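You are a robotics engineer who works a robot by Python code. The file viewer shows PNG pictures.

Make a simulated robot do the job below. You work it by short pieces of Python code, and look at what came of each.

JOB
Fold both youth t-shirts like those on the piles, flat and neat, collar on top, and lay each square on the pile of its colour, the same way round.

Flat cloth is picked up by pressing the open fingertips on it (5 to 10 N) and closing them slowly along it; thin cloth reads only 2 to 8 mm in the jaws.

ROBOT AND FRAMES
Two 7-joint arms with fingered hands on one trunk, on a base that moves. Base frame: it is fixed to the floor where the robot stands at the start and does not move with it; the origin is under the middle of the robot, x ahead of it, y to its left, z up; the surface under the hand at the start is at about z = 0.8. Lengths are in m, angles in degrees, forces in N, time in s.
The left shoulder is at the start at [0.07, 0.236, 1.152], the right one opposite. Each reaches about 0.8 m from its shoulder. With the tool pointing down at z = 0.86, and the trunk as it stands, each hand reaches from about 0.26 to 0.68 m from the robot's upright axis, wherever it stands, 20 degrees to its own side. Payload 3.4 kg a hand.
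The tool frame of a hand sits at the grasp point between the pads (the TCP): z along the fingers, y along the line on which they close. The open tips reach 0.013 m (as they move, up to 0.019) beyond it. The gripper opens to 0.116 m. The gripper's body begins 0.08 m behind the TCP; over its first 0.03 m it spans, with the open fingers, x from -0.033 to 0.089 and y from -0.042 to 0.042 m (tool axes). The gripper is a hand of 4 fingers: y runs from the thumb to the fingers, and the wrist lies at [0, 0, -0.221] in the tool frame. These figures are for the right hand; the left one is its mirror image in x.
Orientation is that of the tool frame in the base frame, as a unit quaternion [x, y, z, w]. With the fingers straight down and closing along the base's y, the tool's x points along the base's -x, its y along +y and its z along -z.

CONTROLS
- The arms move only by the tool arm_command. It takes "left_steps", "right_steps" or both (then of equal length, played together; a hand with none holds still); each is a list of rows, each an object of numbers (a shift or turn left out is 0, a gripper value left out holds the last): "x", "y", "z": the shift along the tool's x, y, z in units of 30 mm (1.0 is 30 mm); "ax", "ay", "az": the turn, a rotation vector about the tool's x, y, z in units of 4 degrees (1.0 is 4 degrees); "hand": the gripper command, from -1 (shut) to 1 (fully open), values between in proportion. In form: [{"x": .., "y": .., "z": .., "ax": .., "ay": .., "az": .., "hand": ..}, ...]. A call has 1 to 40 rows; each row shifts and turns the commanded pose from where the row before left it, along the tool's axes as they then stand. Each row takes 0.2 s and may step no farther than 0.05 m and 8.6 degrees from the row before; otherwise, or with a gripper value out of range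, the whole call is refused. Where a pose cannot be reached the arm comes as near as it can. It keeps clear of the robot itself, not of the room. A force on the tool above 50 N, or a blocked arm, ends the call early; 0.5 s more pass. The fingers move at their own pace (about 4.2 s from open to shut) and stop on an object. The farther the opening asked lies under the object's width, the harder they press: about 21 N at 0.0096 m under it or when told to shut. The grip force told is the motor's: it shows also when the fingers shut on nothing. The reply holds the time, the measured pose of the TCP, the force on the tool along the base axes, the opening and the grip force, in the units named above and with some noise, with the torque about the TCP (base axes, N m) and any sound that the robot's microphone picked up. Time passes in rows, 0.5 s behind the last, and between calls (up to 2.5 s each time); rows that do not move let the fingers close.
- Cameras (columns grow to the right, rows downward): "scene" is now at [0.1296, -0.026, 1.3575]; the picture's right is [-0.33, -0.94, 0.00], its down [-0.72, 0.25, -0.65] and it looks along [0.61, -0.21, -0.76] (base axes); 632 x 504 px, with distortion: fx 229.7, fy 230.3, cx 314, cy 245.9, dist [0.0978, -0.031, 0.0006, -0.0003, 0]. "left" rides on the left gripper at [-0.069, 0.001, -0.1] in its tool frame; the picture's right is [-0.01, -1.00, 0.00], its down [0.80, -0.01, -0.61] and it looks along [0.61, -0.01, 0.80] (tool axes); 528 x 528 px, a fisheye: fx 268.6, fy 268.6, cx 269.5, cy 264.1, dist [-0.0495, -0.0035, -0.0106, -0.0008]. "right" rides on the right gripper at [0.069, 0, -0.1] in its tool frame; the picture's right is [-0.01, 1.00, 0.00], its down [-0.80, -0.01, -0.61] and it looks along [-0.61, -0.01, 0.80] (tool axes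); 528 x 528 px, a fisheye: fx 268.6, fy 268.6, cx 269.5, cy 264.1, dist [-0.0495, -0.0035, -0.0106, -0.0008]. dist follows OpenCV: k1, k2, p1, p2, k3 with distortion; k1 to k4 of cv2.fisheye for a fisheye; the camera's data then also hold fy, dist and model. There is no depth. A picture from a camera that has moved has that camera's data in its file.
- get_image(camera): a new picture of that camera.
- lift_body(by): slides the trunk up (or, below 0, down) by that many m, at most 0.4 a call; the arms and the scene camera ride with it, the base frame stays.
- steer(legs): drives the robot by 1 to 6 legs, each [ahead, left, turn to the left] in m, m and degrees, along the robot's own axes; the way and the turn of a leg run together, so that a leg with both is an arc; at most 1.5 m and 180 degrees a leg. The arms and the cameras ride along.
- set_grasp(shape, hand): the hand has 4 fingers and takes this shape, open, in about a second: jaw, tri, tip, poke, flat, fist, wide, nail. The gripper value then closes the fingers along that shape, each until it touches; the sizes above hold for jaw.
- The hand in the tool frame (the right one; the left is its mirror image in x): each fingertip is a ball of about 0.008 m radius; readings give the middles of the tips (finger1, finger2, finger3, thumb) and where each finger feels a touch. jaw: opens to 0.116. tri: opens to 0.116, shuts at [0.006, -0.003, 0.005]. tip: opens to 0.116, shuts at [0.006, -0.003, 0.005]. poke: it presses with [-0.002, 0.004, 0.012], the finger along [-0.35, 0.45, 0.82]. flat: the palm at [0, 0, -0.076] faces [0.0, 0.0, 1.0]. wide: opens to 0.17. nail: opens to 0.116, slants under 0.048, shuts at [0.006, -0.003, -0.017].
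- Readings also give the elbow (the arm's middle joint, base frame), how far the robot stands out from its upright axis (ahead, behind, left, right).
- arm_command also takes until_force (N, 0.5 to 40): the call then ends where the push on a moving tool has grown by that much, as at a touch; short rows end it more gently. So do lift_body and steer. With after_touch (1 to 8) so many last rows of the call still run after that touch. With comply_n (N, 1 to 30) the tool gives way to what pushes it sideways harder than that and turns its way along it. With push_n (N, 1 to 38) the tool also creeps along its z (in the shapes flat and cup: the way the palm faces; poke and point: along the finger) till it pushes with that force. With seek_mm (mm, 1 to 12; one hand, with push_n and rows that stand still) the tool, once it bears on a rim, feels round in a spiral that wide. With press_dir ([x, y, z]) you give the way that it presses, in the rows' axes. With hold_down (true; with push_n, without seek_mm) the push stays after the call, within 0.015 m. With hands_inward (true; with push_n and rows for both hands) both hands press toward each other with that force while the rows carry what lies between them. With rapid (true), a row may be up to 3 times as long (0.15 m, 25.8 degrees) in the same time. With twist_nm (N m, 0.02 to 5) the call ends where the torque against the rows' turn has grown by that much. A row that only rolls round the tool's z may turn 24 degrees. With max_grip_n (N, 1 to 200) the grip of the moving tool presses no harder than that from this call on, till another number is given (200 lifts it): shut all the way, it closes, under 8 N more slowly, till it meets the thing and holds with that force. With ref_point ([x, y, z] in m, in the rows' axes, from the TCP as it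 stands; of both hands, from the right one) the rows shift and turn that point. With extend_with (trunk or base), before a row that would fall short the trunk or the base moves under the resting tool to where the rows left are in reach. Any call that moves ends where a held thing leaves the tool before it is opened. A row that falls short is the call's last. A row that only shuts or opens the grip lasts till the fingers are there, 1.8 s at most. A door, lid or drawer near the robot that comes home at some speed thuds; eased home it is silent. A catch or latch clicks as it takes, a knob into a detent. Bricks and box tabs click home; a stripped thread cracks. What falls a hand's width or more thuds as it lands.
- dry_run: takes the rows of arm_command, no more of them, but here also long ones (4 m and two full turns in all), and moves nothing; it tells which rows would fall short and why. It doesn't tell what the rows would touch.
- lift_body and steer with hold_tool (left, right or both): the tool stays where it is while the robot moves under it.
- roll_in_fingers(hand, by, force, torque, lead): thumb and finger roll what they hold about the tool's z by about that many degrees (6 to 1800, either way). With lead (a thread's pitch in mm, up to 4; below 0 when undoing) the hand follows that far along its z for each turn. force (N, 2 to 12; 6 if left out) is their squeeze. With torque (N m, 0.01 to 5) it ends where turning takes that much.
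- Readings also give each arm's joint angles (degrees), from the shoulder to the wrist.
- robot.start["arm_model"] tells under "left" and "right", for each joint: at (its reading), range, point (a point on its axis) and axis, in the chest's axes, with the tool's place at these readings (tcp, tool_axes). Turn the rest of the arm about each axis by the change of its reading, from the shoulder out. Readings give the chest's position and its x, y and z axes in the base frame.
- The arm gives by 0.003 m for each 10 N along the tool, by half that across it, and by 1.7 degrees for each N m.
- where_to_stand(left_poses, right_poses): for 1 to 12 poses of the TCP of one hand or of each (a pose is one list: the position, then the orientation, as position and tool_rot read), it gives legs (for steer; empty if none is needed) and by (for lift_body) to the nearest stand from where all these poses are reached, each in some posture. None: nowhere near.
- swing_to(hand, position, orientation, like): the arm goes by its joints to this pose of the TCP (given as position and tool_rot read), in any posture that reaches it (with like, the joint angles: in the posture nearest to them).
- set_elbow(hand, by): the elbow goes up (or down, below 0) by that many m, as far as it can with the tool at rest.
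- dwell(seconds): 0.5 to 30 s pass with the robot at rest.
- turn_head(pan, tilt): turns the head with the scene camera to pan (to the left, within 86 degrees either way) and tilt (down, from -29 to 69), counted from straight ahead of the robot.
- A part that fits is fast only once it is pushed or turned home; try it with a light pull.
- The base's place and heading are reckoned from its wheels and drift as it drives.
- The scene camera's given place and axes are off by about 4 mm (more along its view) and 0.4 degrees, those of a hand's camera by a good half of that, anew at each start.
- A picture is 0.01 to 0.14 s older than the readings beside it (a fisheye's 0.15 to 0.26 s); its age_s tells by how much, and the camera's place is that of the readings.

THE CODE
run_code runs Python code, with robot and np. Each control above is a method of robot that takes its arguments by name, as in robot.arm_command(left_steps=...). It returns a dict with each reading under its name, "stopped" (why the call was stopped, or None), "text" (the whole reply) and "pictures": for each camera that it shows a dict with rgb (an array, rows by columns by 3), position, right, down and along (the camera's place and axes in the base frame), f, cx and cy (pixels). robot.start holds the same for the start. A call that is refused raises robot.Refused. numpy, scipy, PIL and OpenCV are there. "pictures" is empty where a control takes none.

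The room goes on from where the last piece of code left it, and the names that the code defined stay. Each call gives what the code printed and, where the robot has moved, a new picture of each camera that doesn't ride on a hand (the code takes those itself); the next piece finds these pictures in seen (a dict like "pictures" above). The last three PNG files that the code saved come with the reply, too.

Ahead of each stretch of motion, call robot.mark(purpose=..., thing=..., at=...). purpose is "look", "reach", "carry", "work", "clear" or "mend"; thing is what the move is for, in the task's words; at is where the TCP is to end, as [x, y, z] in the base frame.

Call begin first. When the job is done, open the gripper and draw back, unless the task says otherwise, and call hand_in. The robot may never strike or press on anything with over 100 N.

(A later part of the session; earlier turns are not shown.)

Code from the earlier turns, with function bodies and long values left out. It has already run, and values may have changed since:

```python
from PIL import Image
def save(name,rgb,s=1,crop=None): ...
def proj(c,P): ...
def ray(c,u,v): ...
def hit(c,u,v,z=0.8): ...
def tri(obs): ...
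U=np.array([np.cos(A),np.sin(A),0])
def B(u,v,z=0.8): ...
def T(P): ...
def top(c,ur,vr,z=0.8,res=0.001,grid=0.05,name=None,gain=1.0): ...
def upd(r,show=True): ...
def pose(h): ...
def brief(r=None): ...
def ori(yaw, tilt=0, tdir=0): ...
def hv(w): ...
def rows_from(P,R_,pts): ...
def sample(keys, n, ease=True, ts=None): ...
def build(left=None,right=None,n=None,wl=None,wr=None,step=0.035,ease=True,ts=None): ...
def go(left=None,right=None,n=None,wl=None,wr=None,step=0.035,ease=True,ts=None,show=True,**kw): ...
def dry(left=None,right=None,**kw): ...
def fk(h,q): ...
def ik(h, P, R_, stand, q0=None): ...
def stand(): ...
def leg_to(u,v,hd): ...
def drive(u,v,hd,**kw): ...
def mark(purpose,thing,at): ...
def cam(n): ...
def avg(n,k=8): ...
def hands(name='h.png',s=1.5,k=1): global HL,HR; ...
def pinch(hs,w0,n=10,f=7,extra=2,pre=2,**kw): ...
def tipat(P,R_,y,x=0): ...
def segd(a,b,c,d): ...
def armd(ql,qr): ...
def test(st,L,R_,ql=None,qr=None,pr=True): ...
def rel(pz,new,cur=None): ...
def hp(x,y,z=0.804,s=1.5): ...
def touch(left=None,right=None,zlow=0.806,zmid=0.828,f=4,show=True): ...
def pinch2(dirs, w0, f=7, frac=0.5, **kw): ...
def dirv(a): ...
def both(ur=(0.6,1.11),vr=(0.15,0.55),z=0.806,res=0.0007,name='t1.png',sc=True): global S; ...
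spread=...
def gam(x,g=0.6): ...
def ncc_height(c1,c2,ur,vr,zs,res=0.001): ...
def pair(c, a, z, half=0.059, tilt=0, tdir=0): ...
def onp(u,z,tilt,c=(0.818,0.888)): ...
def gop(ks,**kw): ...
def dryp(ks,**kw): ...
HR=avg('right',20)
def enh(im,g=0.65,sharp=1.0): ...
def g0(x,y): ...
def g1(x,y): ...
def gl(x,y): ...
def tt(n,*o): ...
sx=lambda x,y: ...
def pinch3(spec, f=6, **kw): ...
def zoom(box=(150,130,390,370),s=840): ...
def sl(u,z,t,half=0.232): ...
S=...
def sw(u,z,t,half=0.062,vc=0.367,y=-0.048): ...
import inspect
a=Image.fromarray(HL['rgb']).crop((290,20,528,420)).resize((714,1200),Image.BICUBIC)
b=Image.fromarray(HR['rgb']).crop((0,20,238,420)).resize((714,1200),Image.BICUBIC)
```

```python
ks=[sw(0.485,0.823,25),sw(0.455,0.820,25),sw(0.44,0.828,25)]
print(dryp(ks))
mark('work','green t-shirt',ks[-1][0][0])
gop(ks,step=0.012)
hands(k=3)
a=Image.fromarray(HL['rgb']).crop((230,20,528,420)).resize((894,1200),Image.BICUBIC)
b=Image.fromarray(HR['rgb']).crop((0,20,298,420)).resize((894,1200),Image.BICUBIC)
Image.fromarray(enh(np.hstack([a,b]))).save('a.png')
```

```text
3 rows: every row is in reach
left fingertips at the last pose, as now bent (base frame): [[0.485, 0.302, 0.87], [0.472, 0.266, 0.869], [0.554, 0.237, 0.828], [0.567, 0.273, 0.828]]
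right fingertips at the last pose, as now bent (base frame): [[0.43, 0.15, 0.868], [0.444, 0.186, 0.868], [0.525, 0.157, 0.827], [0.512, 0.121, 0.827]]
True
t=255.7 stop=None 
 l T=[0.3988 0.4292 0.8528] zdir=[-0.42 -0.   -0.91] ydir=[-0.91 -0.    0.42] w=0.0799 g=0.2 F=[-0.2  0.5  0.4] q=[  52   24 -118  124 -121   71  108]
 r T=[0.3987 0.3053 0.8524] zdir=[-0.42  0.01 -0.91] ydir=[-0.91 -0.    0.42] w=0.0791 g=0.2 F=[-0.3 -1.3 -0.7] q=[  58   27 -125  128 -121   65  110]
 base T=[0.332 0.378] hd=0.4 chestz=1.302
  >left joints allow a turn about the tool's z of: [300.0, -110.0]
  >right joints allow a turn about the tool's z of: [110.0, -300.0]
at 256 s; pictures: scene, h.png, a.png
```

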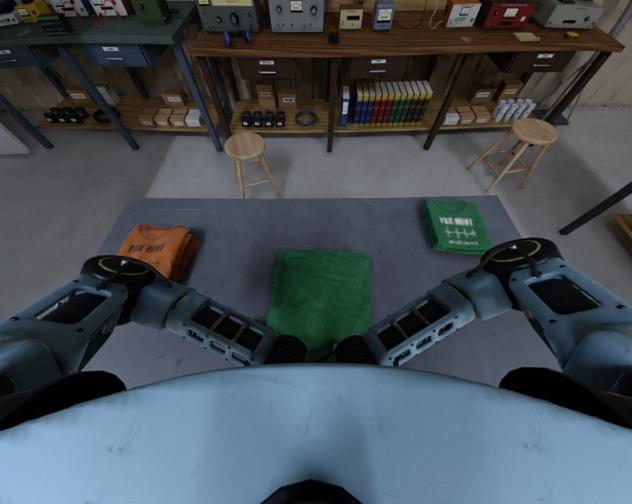

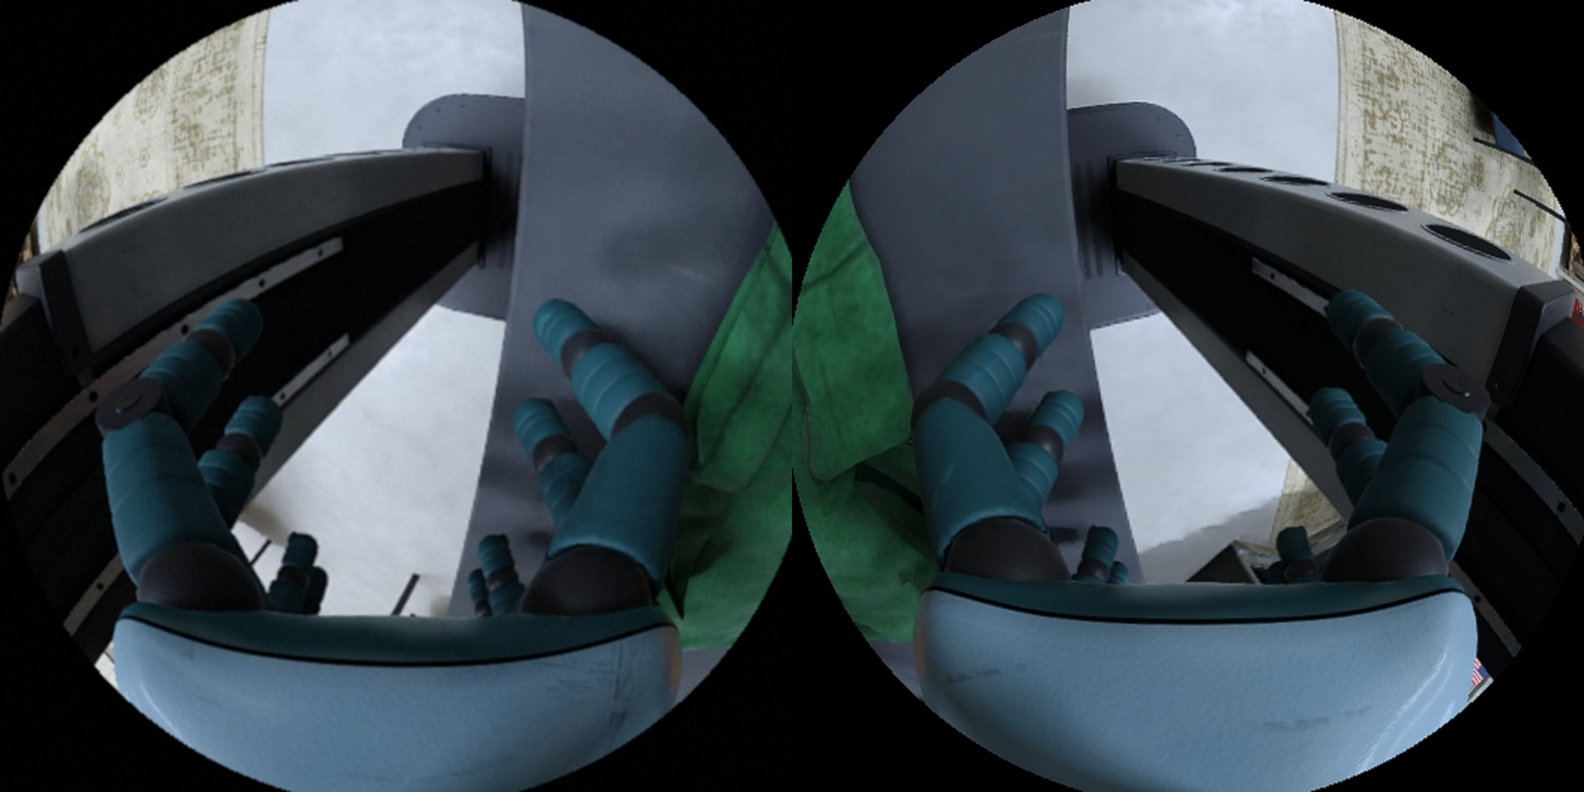

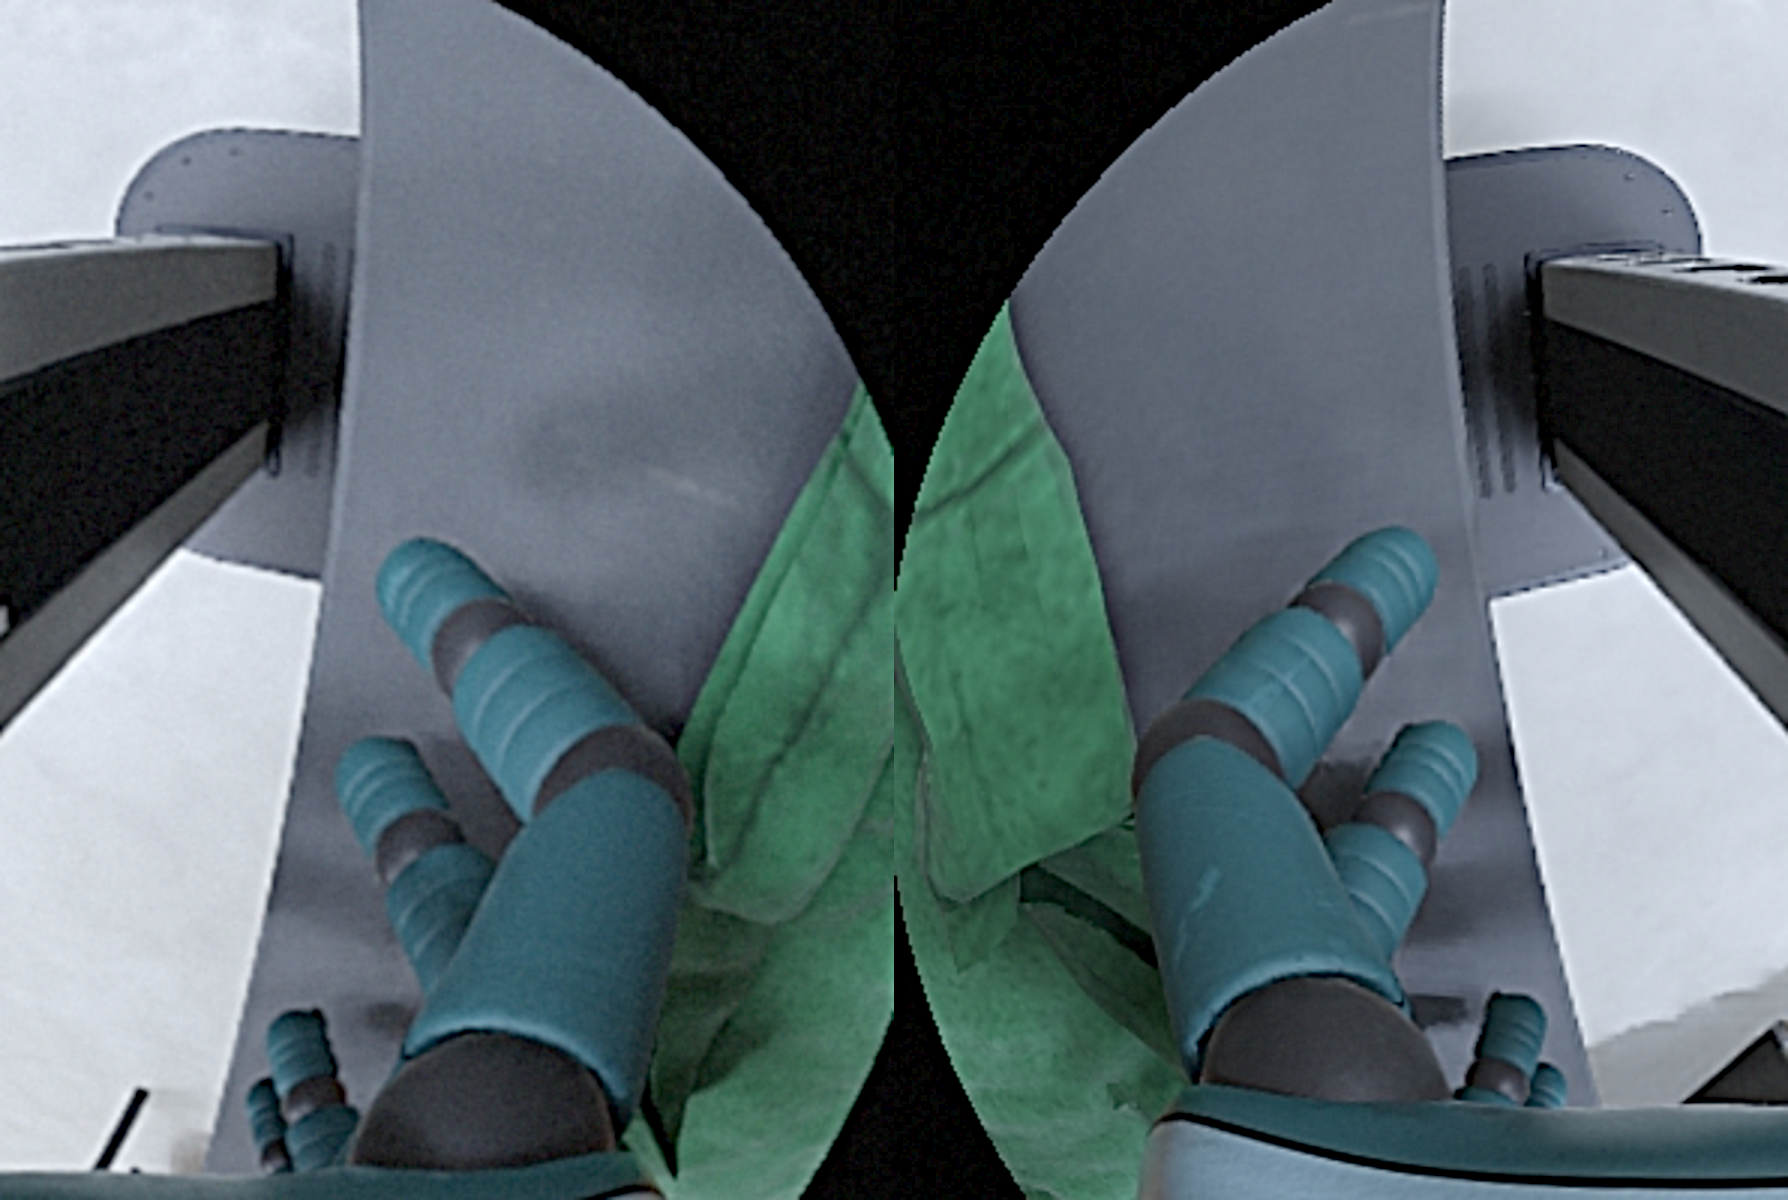

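```python
O=ori(180)
L=[(B(0.46,0.44,0.90),ori(180,18,180)),(B(0.66,0.475,0.92),ori(180,6,180)),(B(0.825,0.487,0.875),O)]
Rr=[(B(0.46,0.29,0.90),ori(180,18,180)),(B(0.66,0.245,0.92),ori(180,6,180)),(B(0.818,0.228,0.875),O)]
dry(left=L,right=Rr,wl=0.036,wr=0.036)
mark('reach','green t-shirt hem corners',L[-1][0])
go(left=L,right=Rr,wl=0.036,wr=0.036)
hands(k=3)
both((0.45,0.95),(0.08,0.64),0.806,0.0009)
```

```text
17 rows: every row is in reach
left fingertips at the last pose, as now bent (base frame): [[0.903, 0.212, 0.871], [0.89, 0.176, 0.87], [0.98, 0.143, 0.87], [0.993, 0.179, 0.87]]
right fingertips at the last pose, as now bent (base frame): [[0.795, -0.065, 0.869], [0.809, -0.029, 0.87], [0.898, -0.062, 0.868], [0.885, -0.097, 0.868]]
t=259.7 stop=None 
 l T=[0.8253 0.4857 0.8744] zdir=[-0.  0. -1.] ydir=[-1.    0.01  0.  ] w=0.0367 g=0.1 F=[-0.3 -0.3 -0.3] q=[  71   24 -100   77 -104   69   56]
 r T=[0.818  0.2267 0.8731] zdir=[-0.01  0.   -1.  ] ydir=[-1.   -0.    0.01] w=0.0351 g=0.2 F=[ 0.1 -1.1 -0.2] q=[  78   32 -110   84  -98   62   56]
 base T=[0.332 0.378] hd=0.4 chestz=1.302
  >left joints allow a turn about the tool's z of: [230.0, -120.0]
  >right joints allow a turn about the tool's z of: [120.0, -230.0]
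at 260 s; pictures: scene, h.png, t1.png
```

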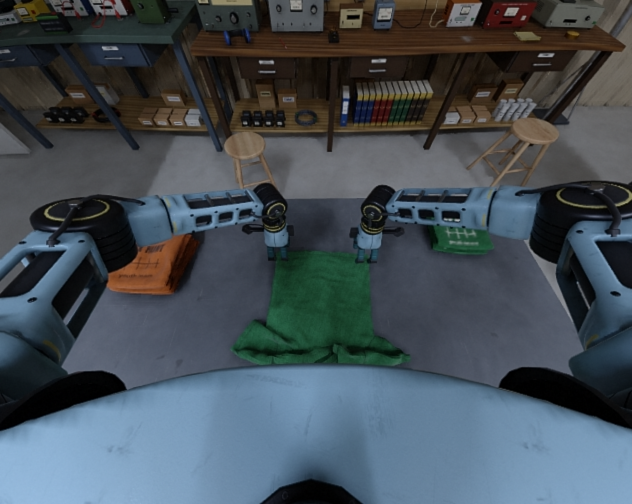

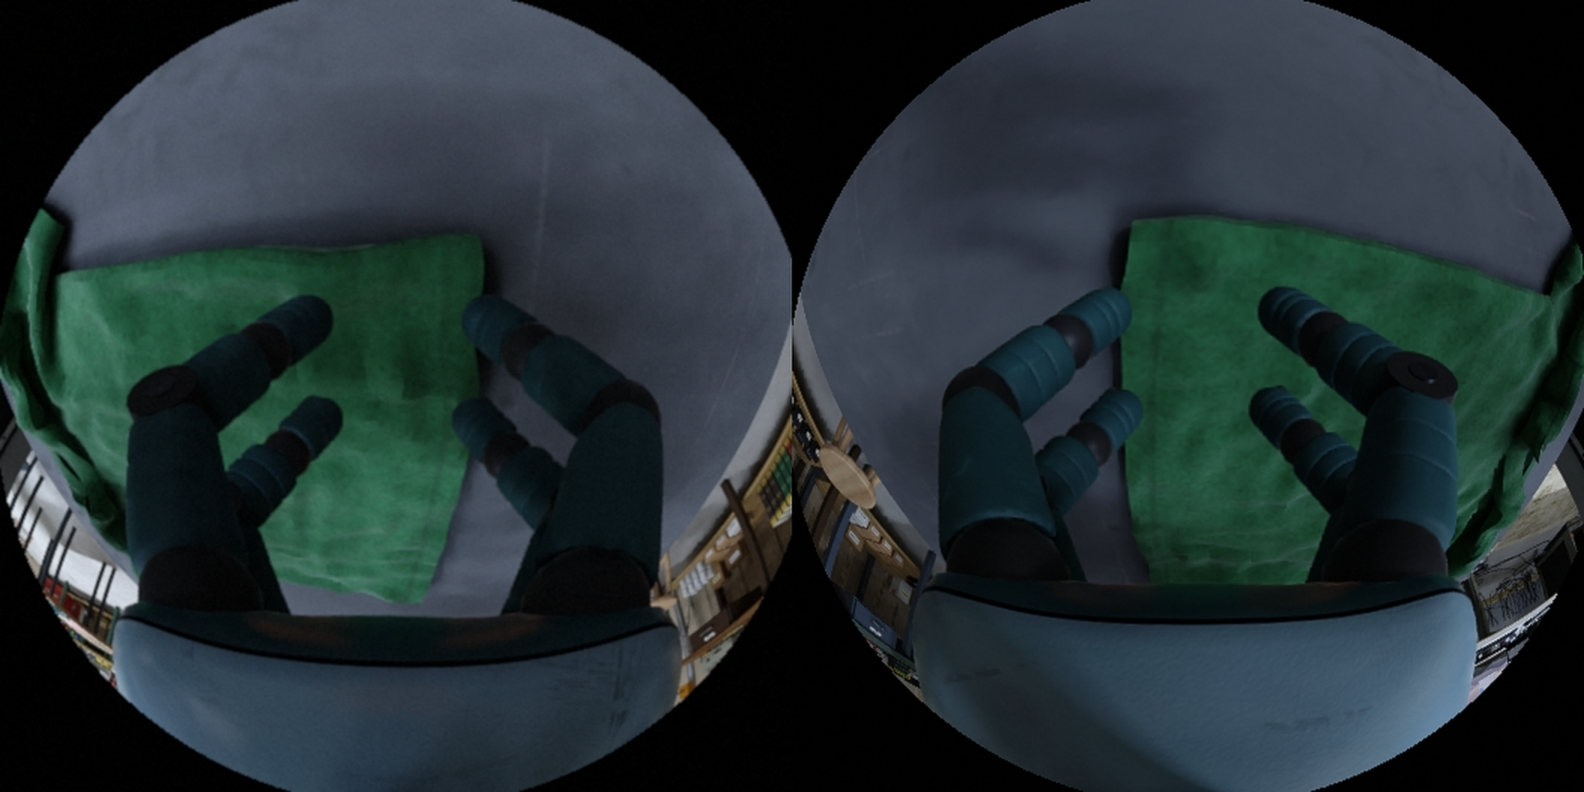

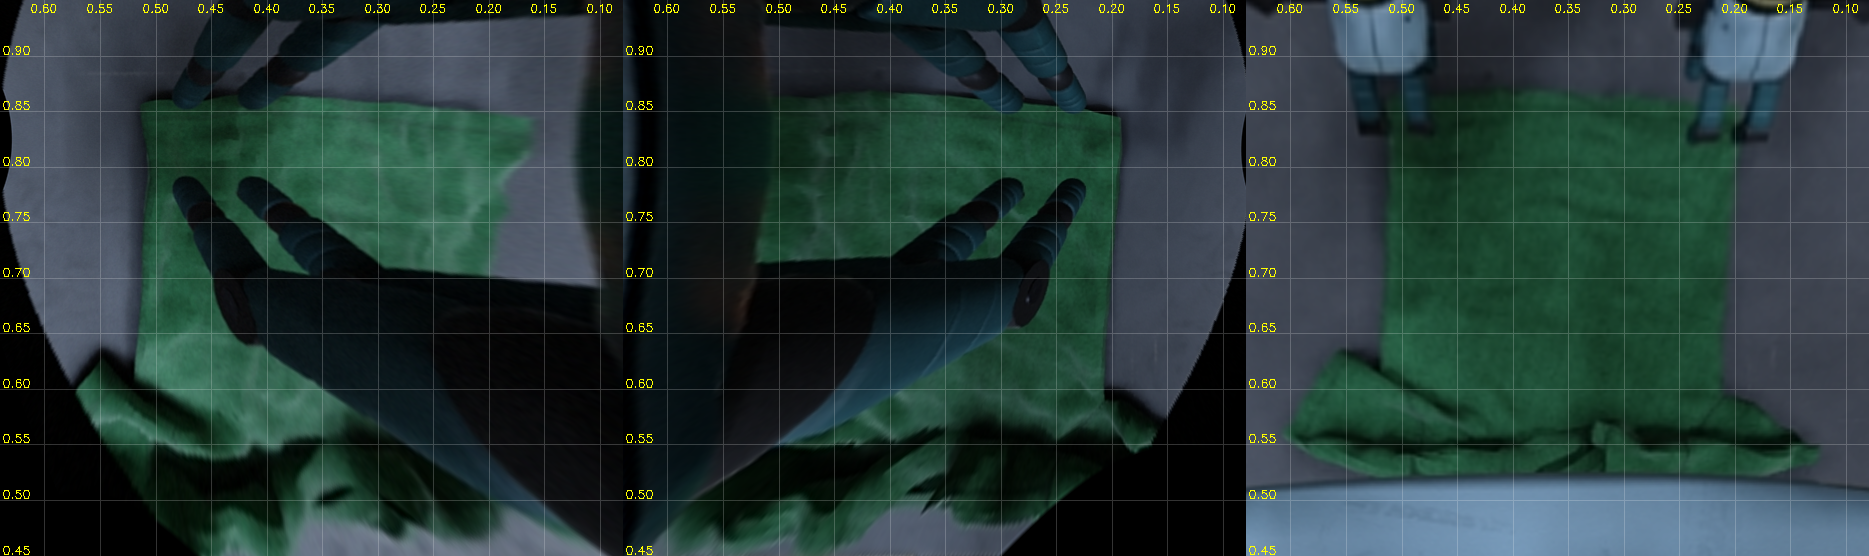

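```python
pl=B(0.830,0.486,0.815);pr=B(0.820,0.223,0.815)
mark('reach','green t-shirt hem corners',pl)
touch(left=(pl,O),right=(pr,O))
r=pinch2(dict(left=-U,right=-U),0.036,f=6.5,frac=0.5,max_grip_n=11)
hands(k=2);zoom()
```

```text
t=263.0 stop=stopped in row 9 (right hand): the force on the tool changed by as much as was asked; the commanded pose now lies on the row's line, as far along as the tool got 
 l T=[0.8309 0.4854 0.8157] zdir=[ 0.01 -0.   -1.  ] ydir=[-1.   -0.   -0.01] w=0.0370 g=0.1 F=[-0.4 -0.   1.7] q=[  65   19 -101   66 -106   63   52]
 r T=[0.8204 0.2233 0.8158] zdir=[ 0.   -0.01 -1.  ] ydir=[-1. -0. -0.] w=0.0356 g=0.0 F=[ 0.3 -1.5  1.9] q=[  71   28 -111   74 -100   57   53]
 base T=[0.332 0.378] hd=0.4 chestz=1.302
  >left joints allow a turn about the tool's z of: [220.0, -120.0]
  >right joints allow a turn about the tool's z of: [120.0, -220.0]
  >stopped in row 9 (right hand): the force on the tool changed by as much as was asked; the commanded pose now lies on the row's line, as far along as the tool got
t=267.3 stop=None 
 l T=[0.814  0.4859 0.814 ] zdir=[ 0.01 -0.   -1.  ] ydir=[-1.   -0.   -0.01] w=0.0116 g=10.8 F=[ 1.3 -0.2  5.2] q=[  65   22 -102   71 -108   62   56]
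 r T=[0.8036 0.2237 0.8138] zdir=[ 0.01 -0.01 -1.  ] ydir=[-1.   -0.   -0.01] w=0.0105 g=10.8 F=[ 2.7 -1.1  7. ] q=[  71   29 -112   78 -103   56   57]
 base T=[0.332 0.378] hd=0.4 chestz=1.302
  >left_mean force: [1.31, -1.2, 6.69]
  >right_mean force: [2.04, -1.44, 6.59]
  >left joints allow a turn about the tool's z of: [230.0, -120.0]
  >right joints allow a turn about the tool's z of: [120.0, -230.0]
at 267 s; pictures: scene, h.png, a.png
```

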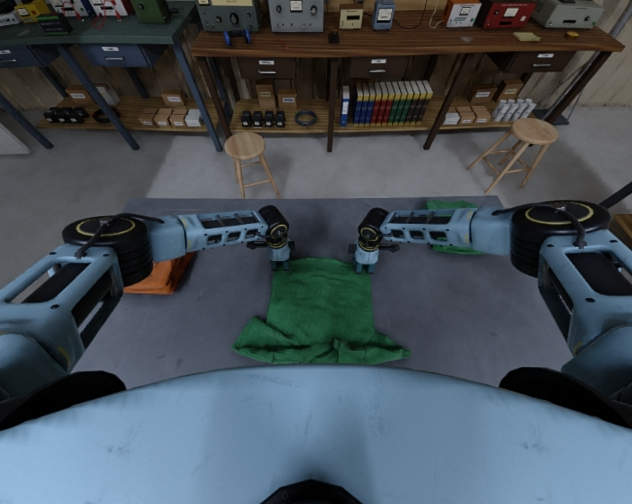

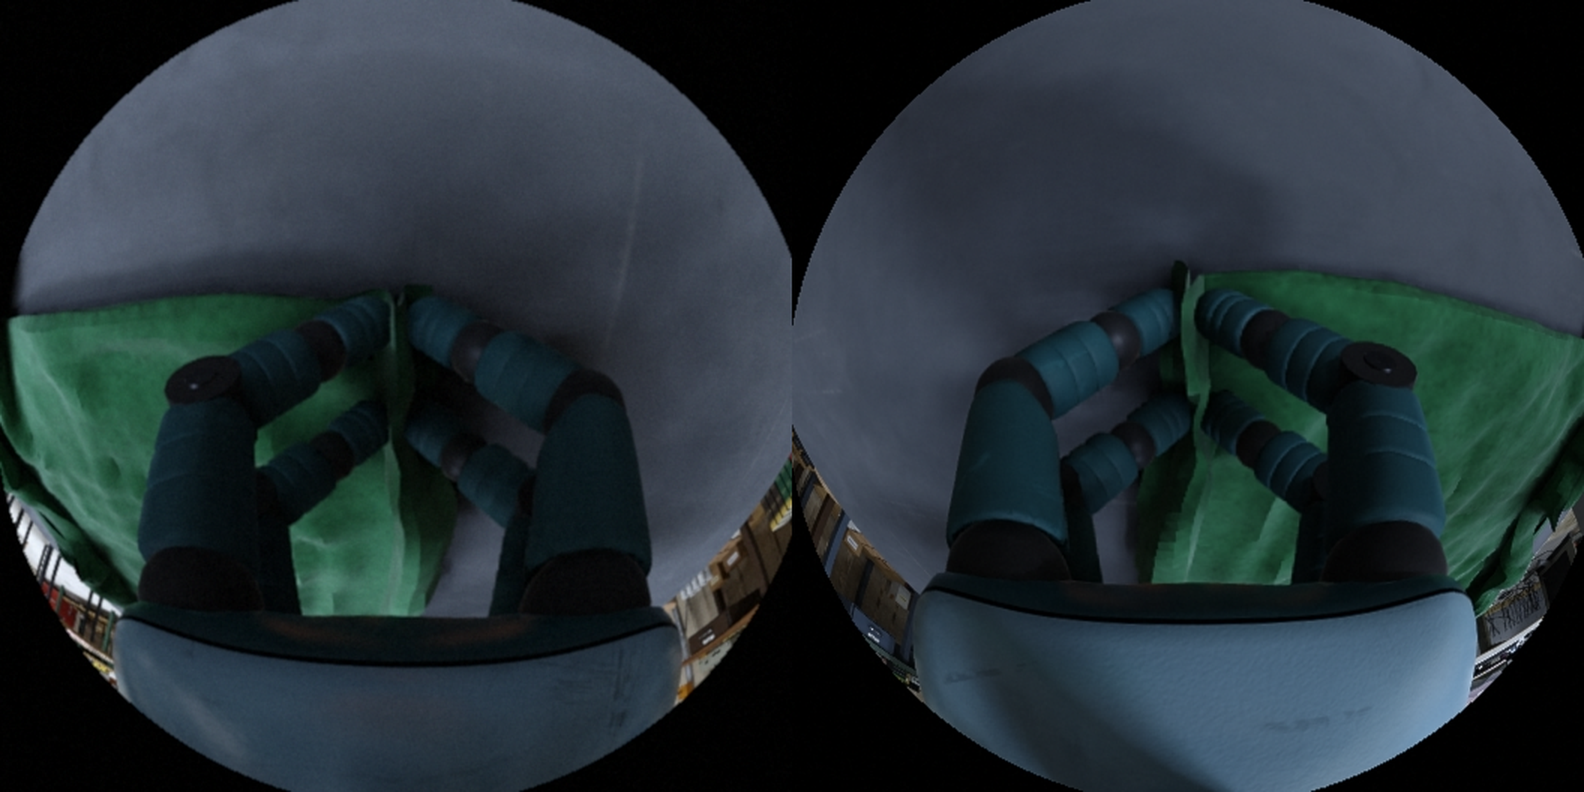

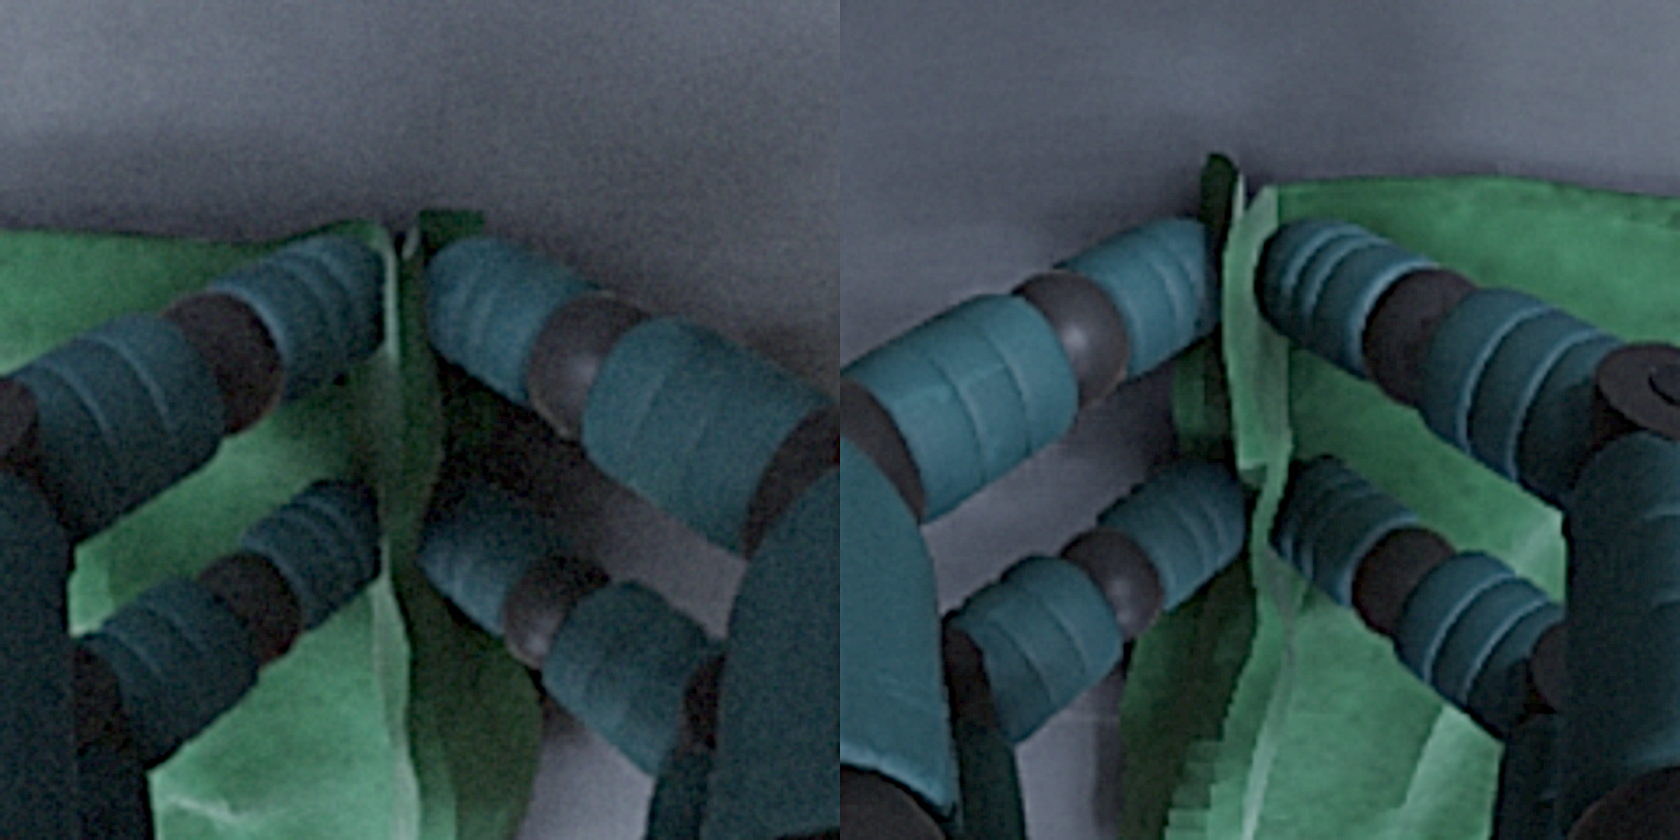

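```python
VC=0.355
def hm(u,z,t,half=0.132,a=0): return pair((u,VC),a,z,half=half,tilt=t)
ks=[hm(0.805,0.85,2,a=-2),hm(0.775,0.95,10,a=-1),hm(0.71,1.09,18),hm(0.645,1.21,24),hm(0.62,1.275,27)]
ok=dryp(ks)
if ok:
    mark('work','green t-shirt',ks[-1][0][0])
    gop(ks,step=0.03)
    hands(k=2)
    S=avg('scene',3);Image.fromarray(enh(Image.fromarray(S['rgb']).resize((1264,1008),Image.LANCZOS))).save('s.png')
```

```text
18 rows: left hand would fall short: row 14 (row 14: joint 4 at its end (1 is at the shoulder); short by 0.02 m and 1.0 degrees; another posture of the arm reaches the last pose; with extend_with the robot looks for a place from which the rows are in reach)
right hand would fall short: row 12, 13, 14, 15, 16 (row 12: joint 4 at its end (1 is at the shoulder); short by 0.03 m and 1.0 degrees; the last pose is in reach with the trunk moved by -0.05 m; with extend_with the robot looks for a place from which the rows are in reach)
left fingertips at the last pose, as now bent (base frame): [[0.75, 0.267, 1.269], [0.736, 0.231, 1.268], [0.752, 0.225, 1.276], [0.765, 0.26, 1.276]]
right fingertips at the last pose, as now bent (base frame): [[0.648, -0.017, 1.269], [0.66, 0.019, 1.268], [0.674, 0.014, 1.275], [0.663, -0.021, 1.276]]
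at 267 s; pictures: scene
```

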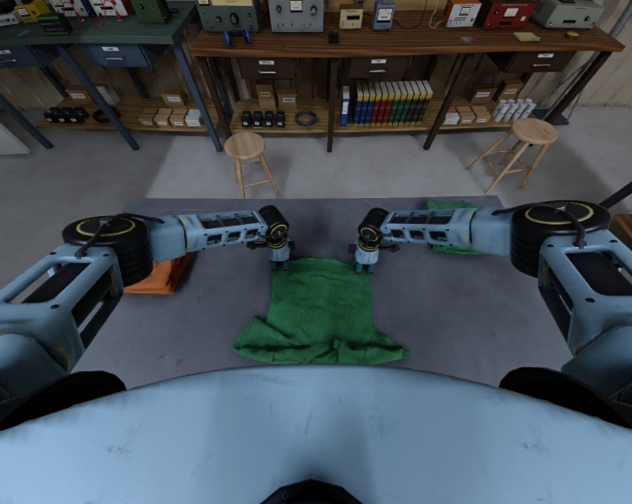

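```python
def dq(ks,**kw):
    b=build([k[0] for k in ks],[k[1] for k in ks],**kw);t=robot.dry_run(**b)['text'];print(t.split('left fingertips')[0][:330]);return 'every row' in t
for (ue,te) in[(0.62,15),(0.63,18),(0.64,20),(0.65,20),(0.66,22)]:
    ks=[hm(0.805,0.85,2,a=-2),hm(0.785,0.95,6,a=-1),hm(0.735,1.09,te*0.6),hm(ue+0.035,1.21,te*0.9),hm(ue,1.275,te)]
    print(ue,te);dq(ks)
```

```text
0.62 15
every row is in reach

0.63 18
every row is in reach

0.64 20
every row is in reach

0.65 20
every row is in reach

0.66 22
every row is in reach
at 267 s; pictures: scene
```

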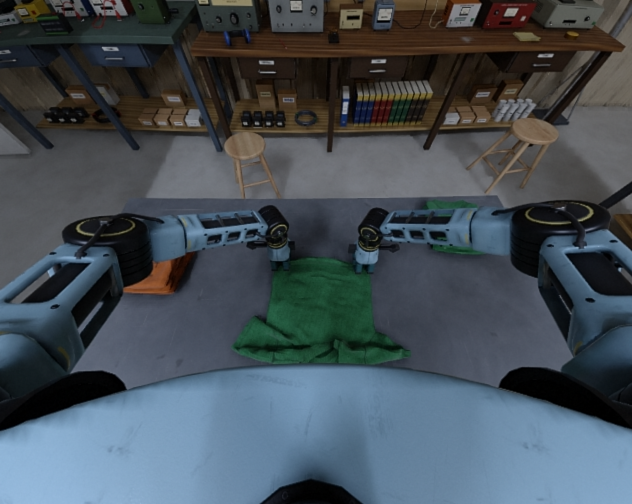

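```python
ue,te=0.61,14
ks=[hm(0.805,0.85,2,a=-2),hm(0.785,0.95,6,a=-1),hm(0.73,1.09,9),hm(ue+0.04,1.21,13),hm(ue,1.27,te)]
if dq(ks,step=0.03):
    mark('work','green t-shirt',ks[-1][0][0])
    gop(ks,step=0.03)
    hands(k=2)
    S=avg('scene',3);Image.fromarray(enh(Image.fromarray(S['rgb']).resize((1264,1008),Image.LANCZOS))).save('s.png')
```

```text
every row is in reach

t=272.9 stop=None 
 l T=[0.6118 0.4858 1.2693] zdir=[ 0.24 -0.   -0.97] ydir=[-0.97 -0.   -0.24] w=0.0103 g=11.2 F=[ 0.2 -0.9 -0.8] q=[117  42 -69 136 -62 103  98]
 r T=[0.6107 0.2226 1.2689] zdir=[ 0.24  0.   -0.97] ydir=[-0.97  0.   -0.24] w=0.0097 g=11.2 F=[ 0.9 -0.1  0.3] q=[126  58 -76 141 -57 100  88]
 base T=[0.332 0.378] hd=0.4 chestz=1.303
  >left joints allow a turn about the tool's z of: [270.0, -80.0]
  >right joints allow a turn about the tool's z of: [90.0, -270.0]
at 274 s; pictures: scene, h.png, s.png
```

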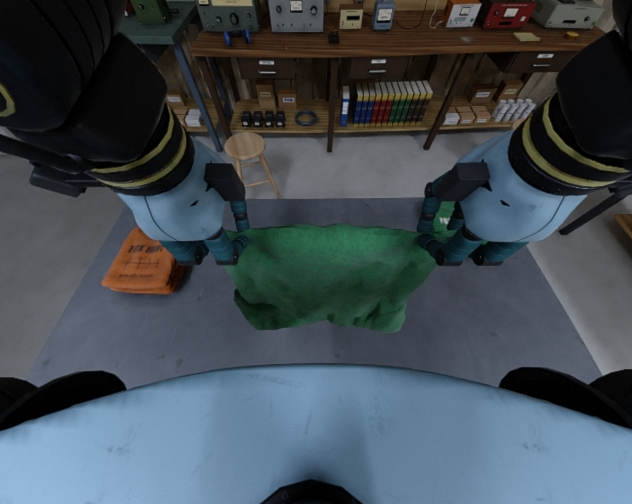

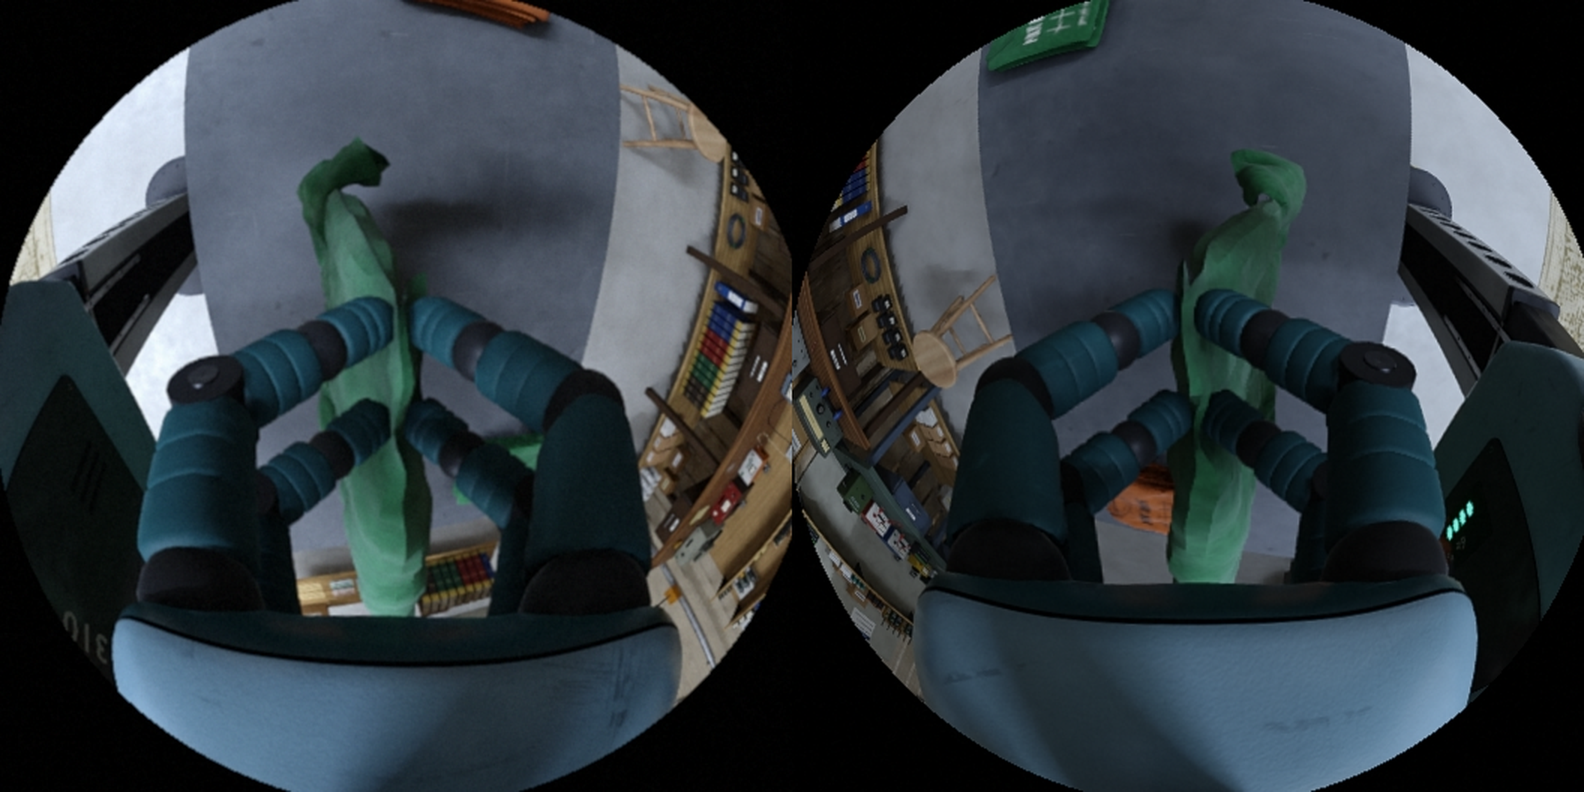

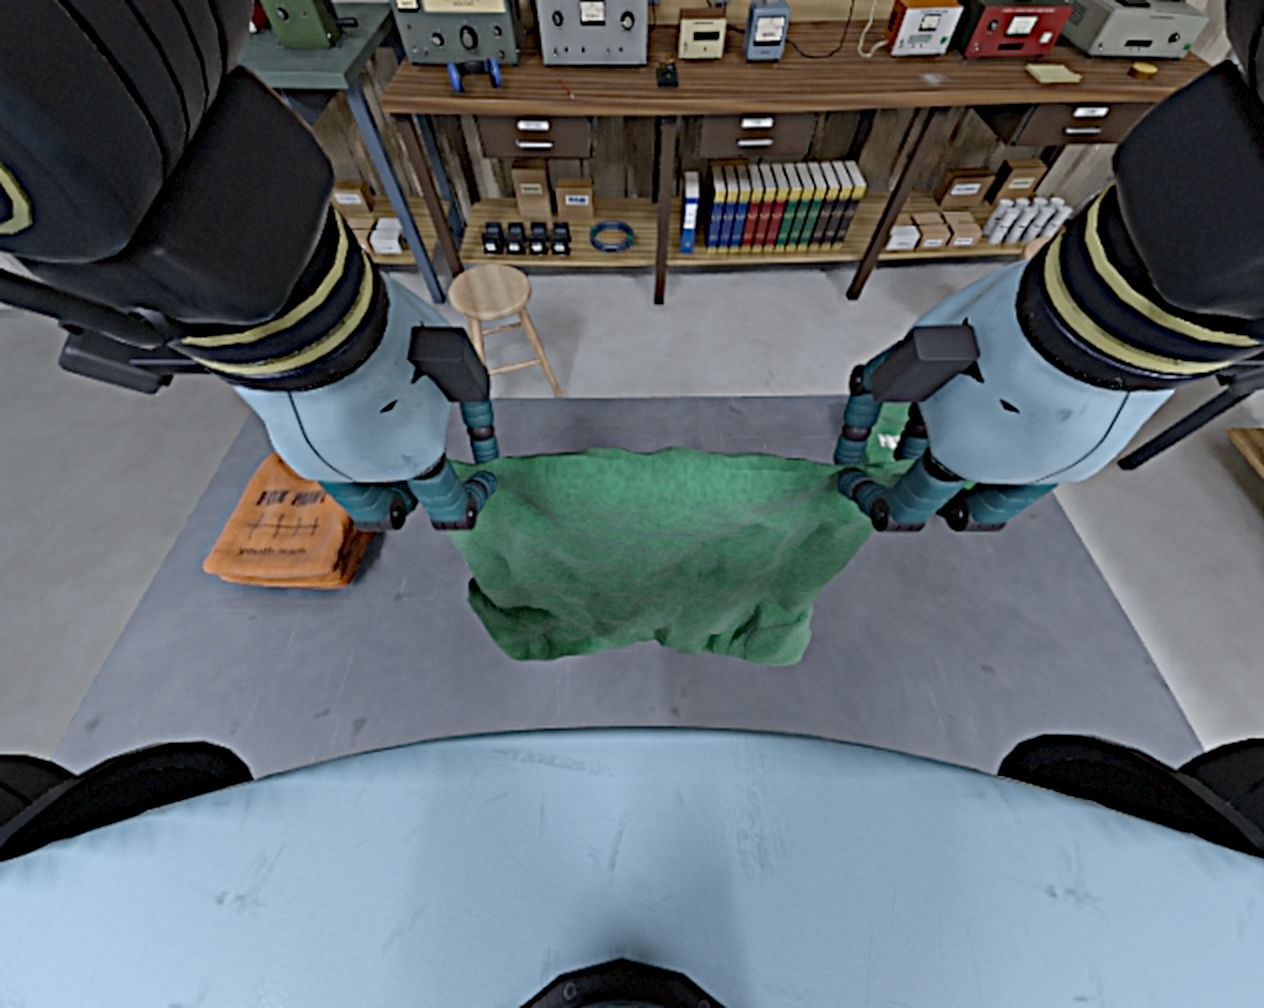

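```python
hands(k=6);S=avg('scene',6)
a=Image.fromarray(HL['rgb']).crop((170,70,310,230)).resize((700,800),Image.BICUBIC)
b=Image.fromarray(HR['rgb']).crop((230,70,370,230)).resize((700,800),Image.BICUBIC)
Image.fromarray(enh(np.hstack([a,b]))).save('a.png')
Image.fromarray(enh(Image.fromarray(S['rgb']).crop((215,215,435,345)).resize((1540,910),Image.BICUBIC))).save('s.png')
for nm,o in dict(Ltip=[(HL,358/1.5,140/1.5),(S,470/2,582/2)],Lsh=[(HL,300/1.5,190/1.5),(S,515/2,658/2)],Rsh=[(HR,1305/1.5-528,185/1.5),(S,795/2,663/2)],Rtip=[(HR,1235/1.5-528,153/1.5),(S,812/2,600/2)]).items():
    X,e=tri(o);print(nm,T(X).round(3),e)
```

```text
Ltip [0.637 0.553 1.017] [array([2.4, 1.4]), array([-1.2,  1.4])]
Lsh [0.58  0.507 0.944] [array([-1.8, -0.9]), array([ 0.9, -1.3])]
Rsh [0.575 0.197 0.958] [array([ 2.1, -0.8]), array([-1. , -1.5])]
Rtip [0.642 0.168 0.971] [array([ 2.6, -0.9]), array([-1. , -1.7])]
at 275 s; pictures: h.png, a.png, s.png
```

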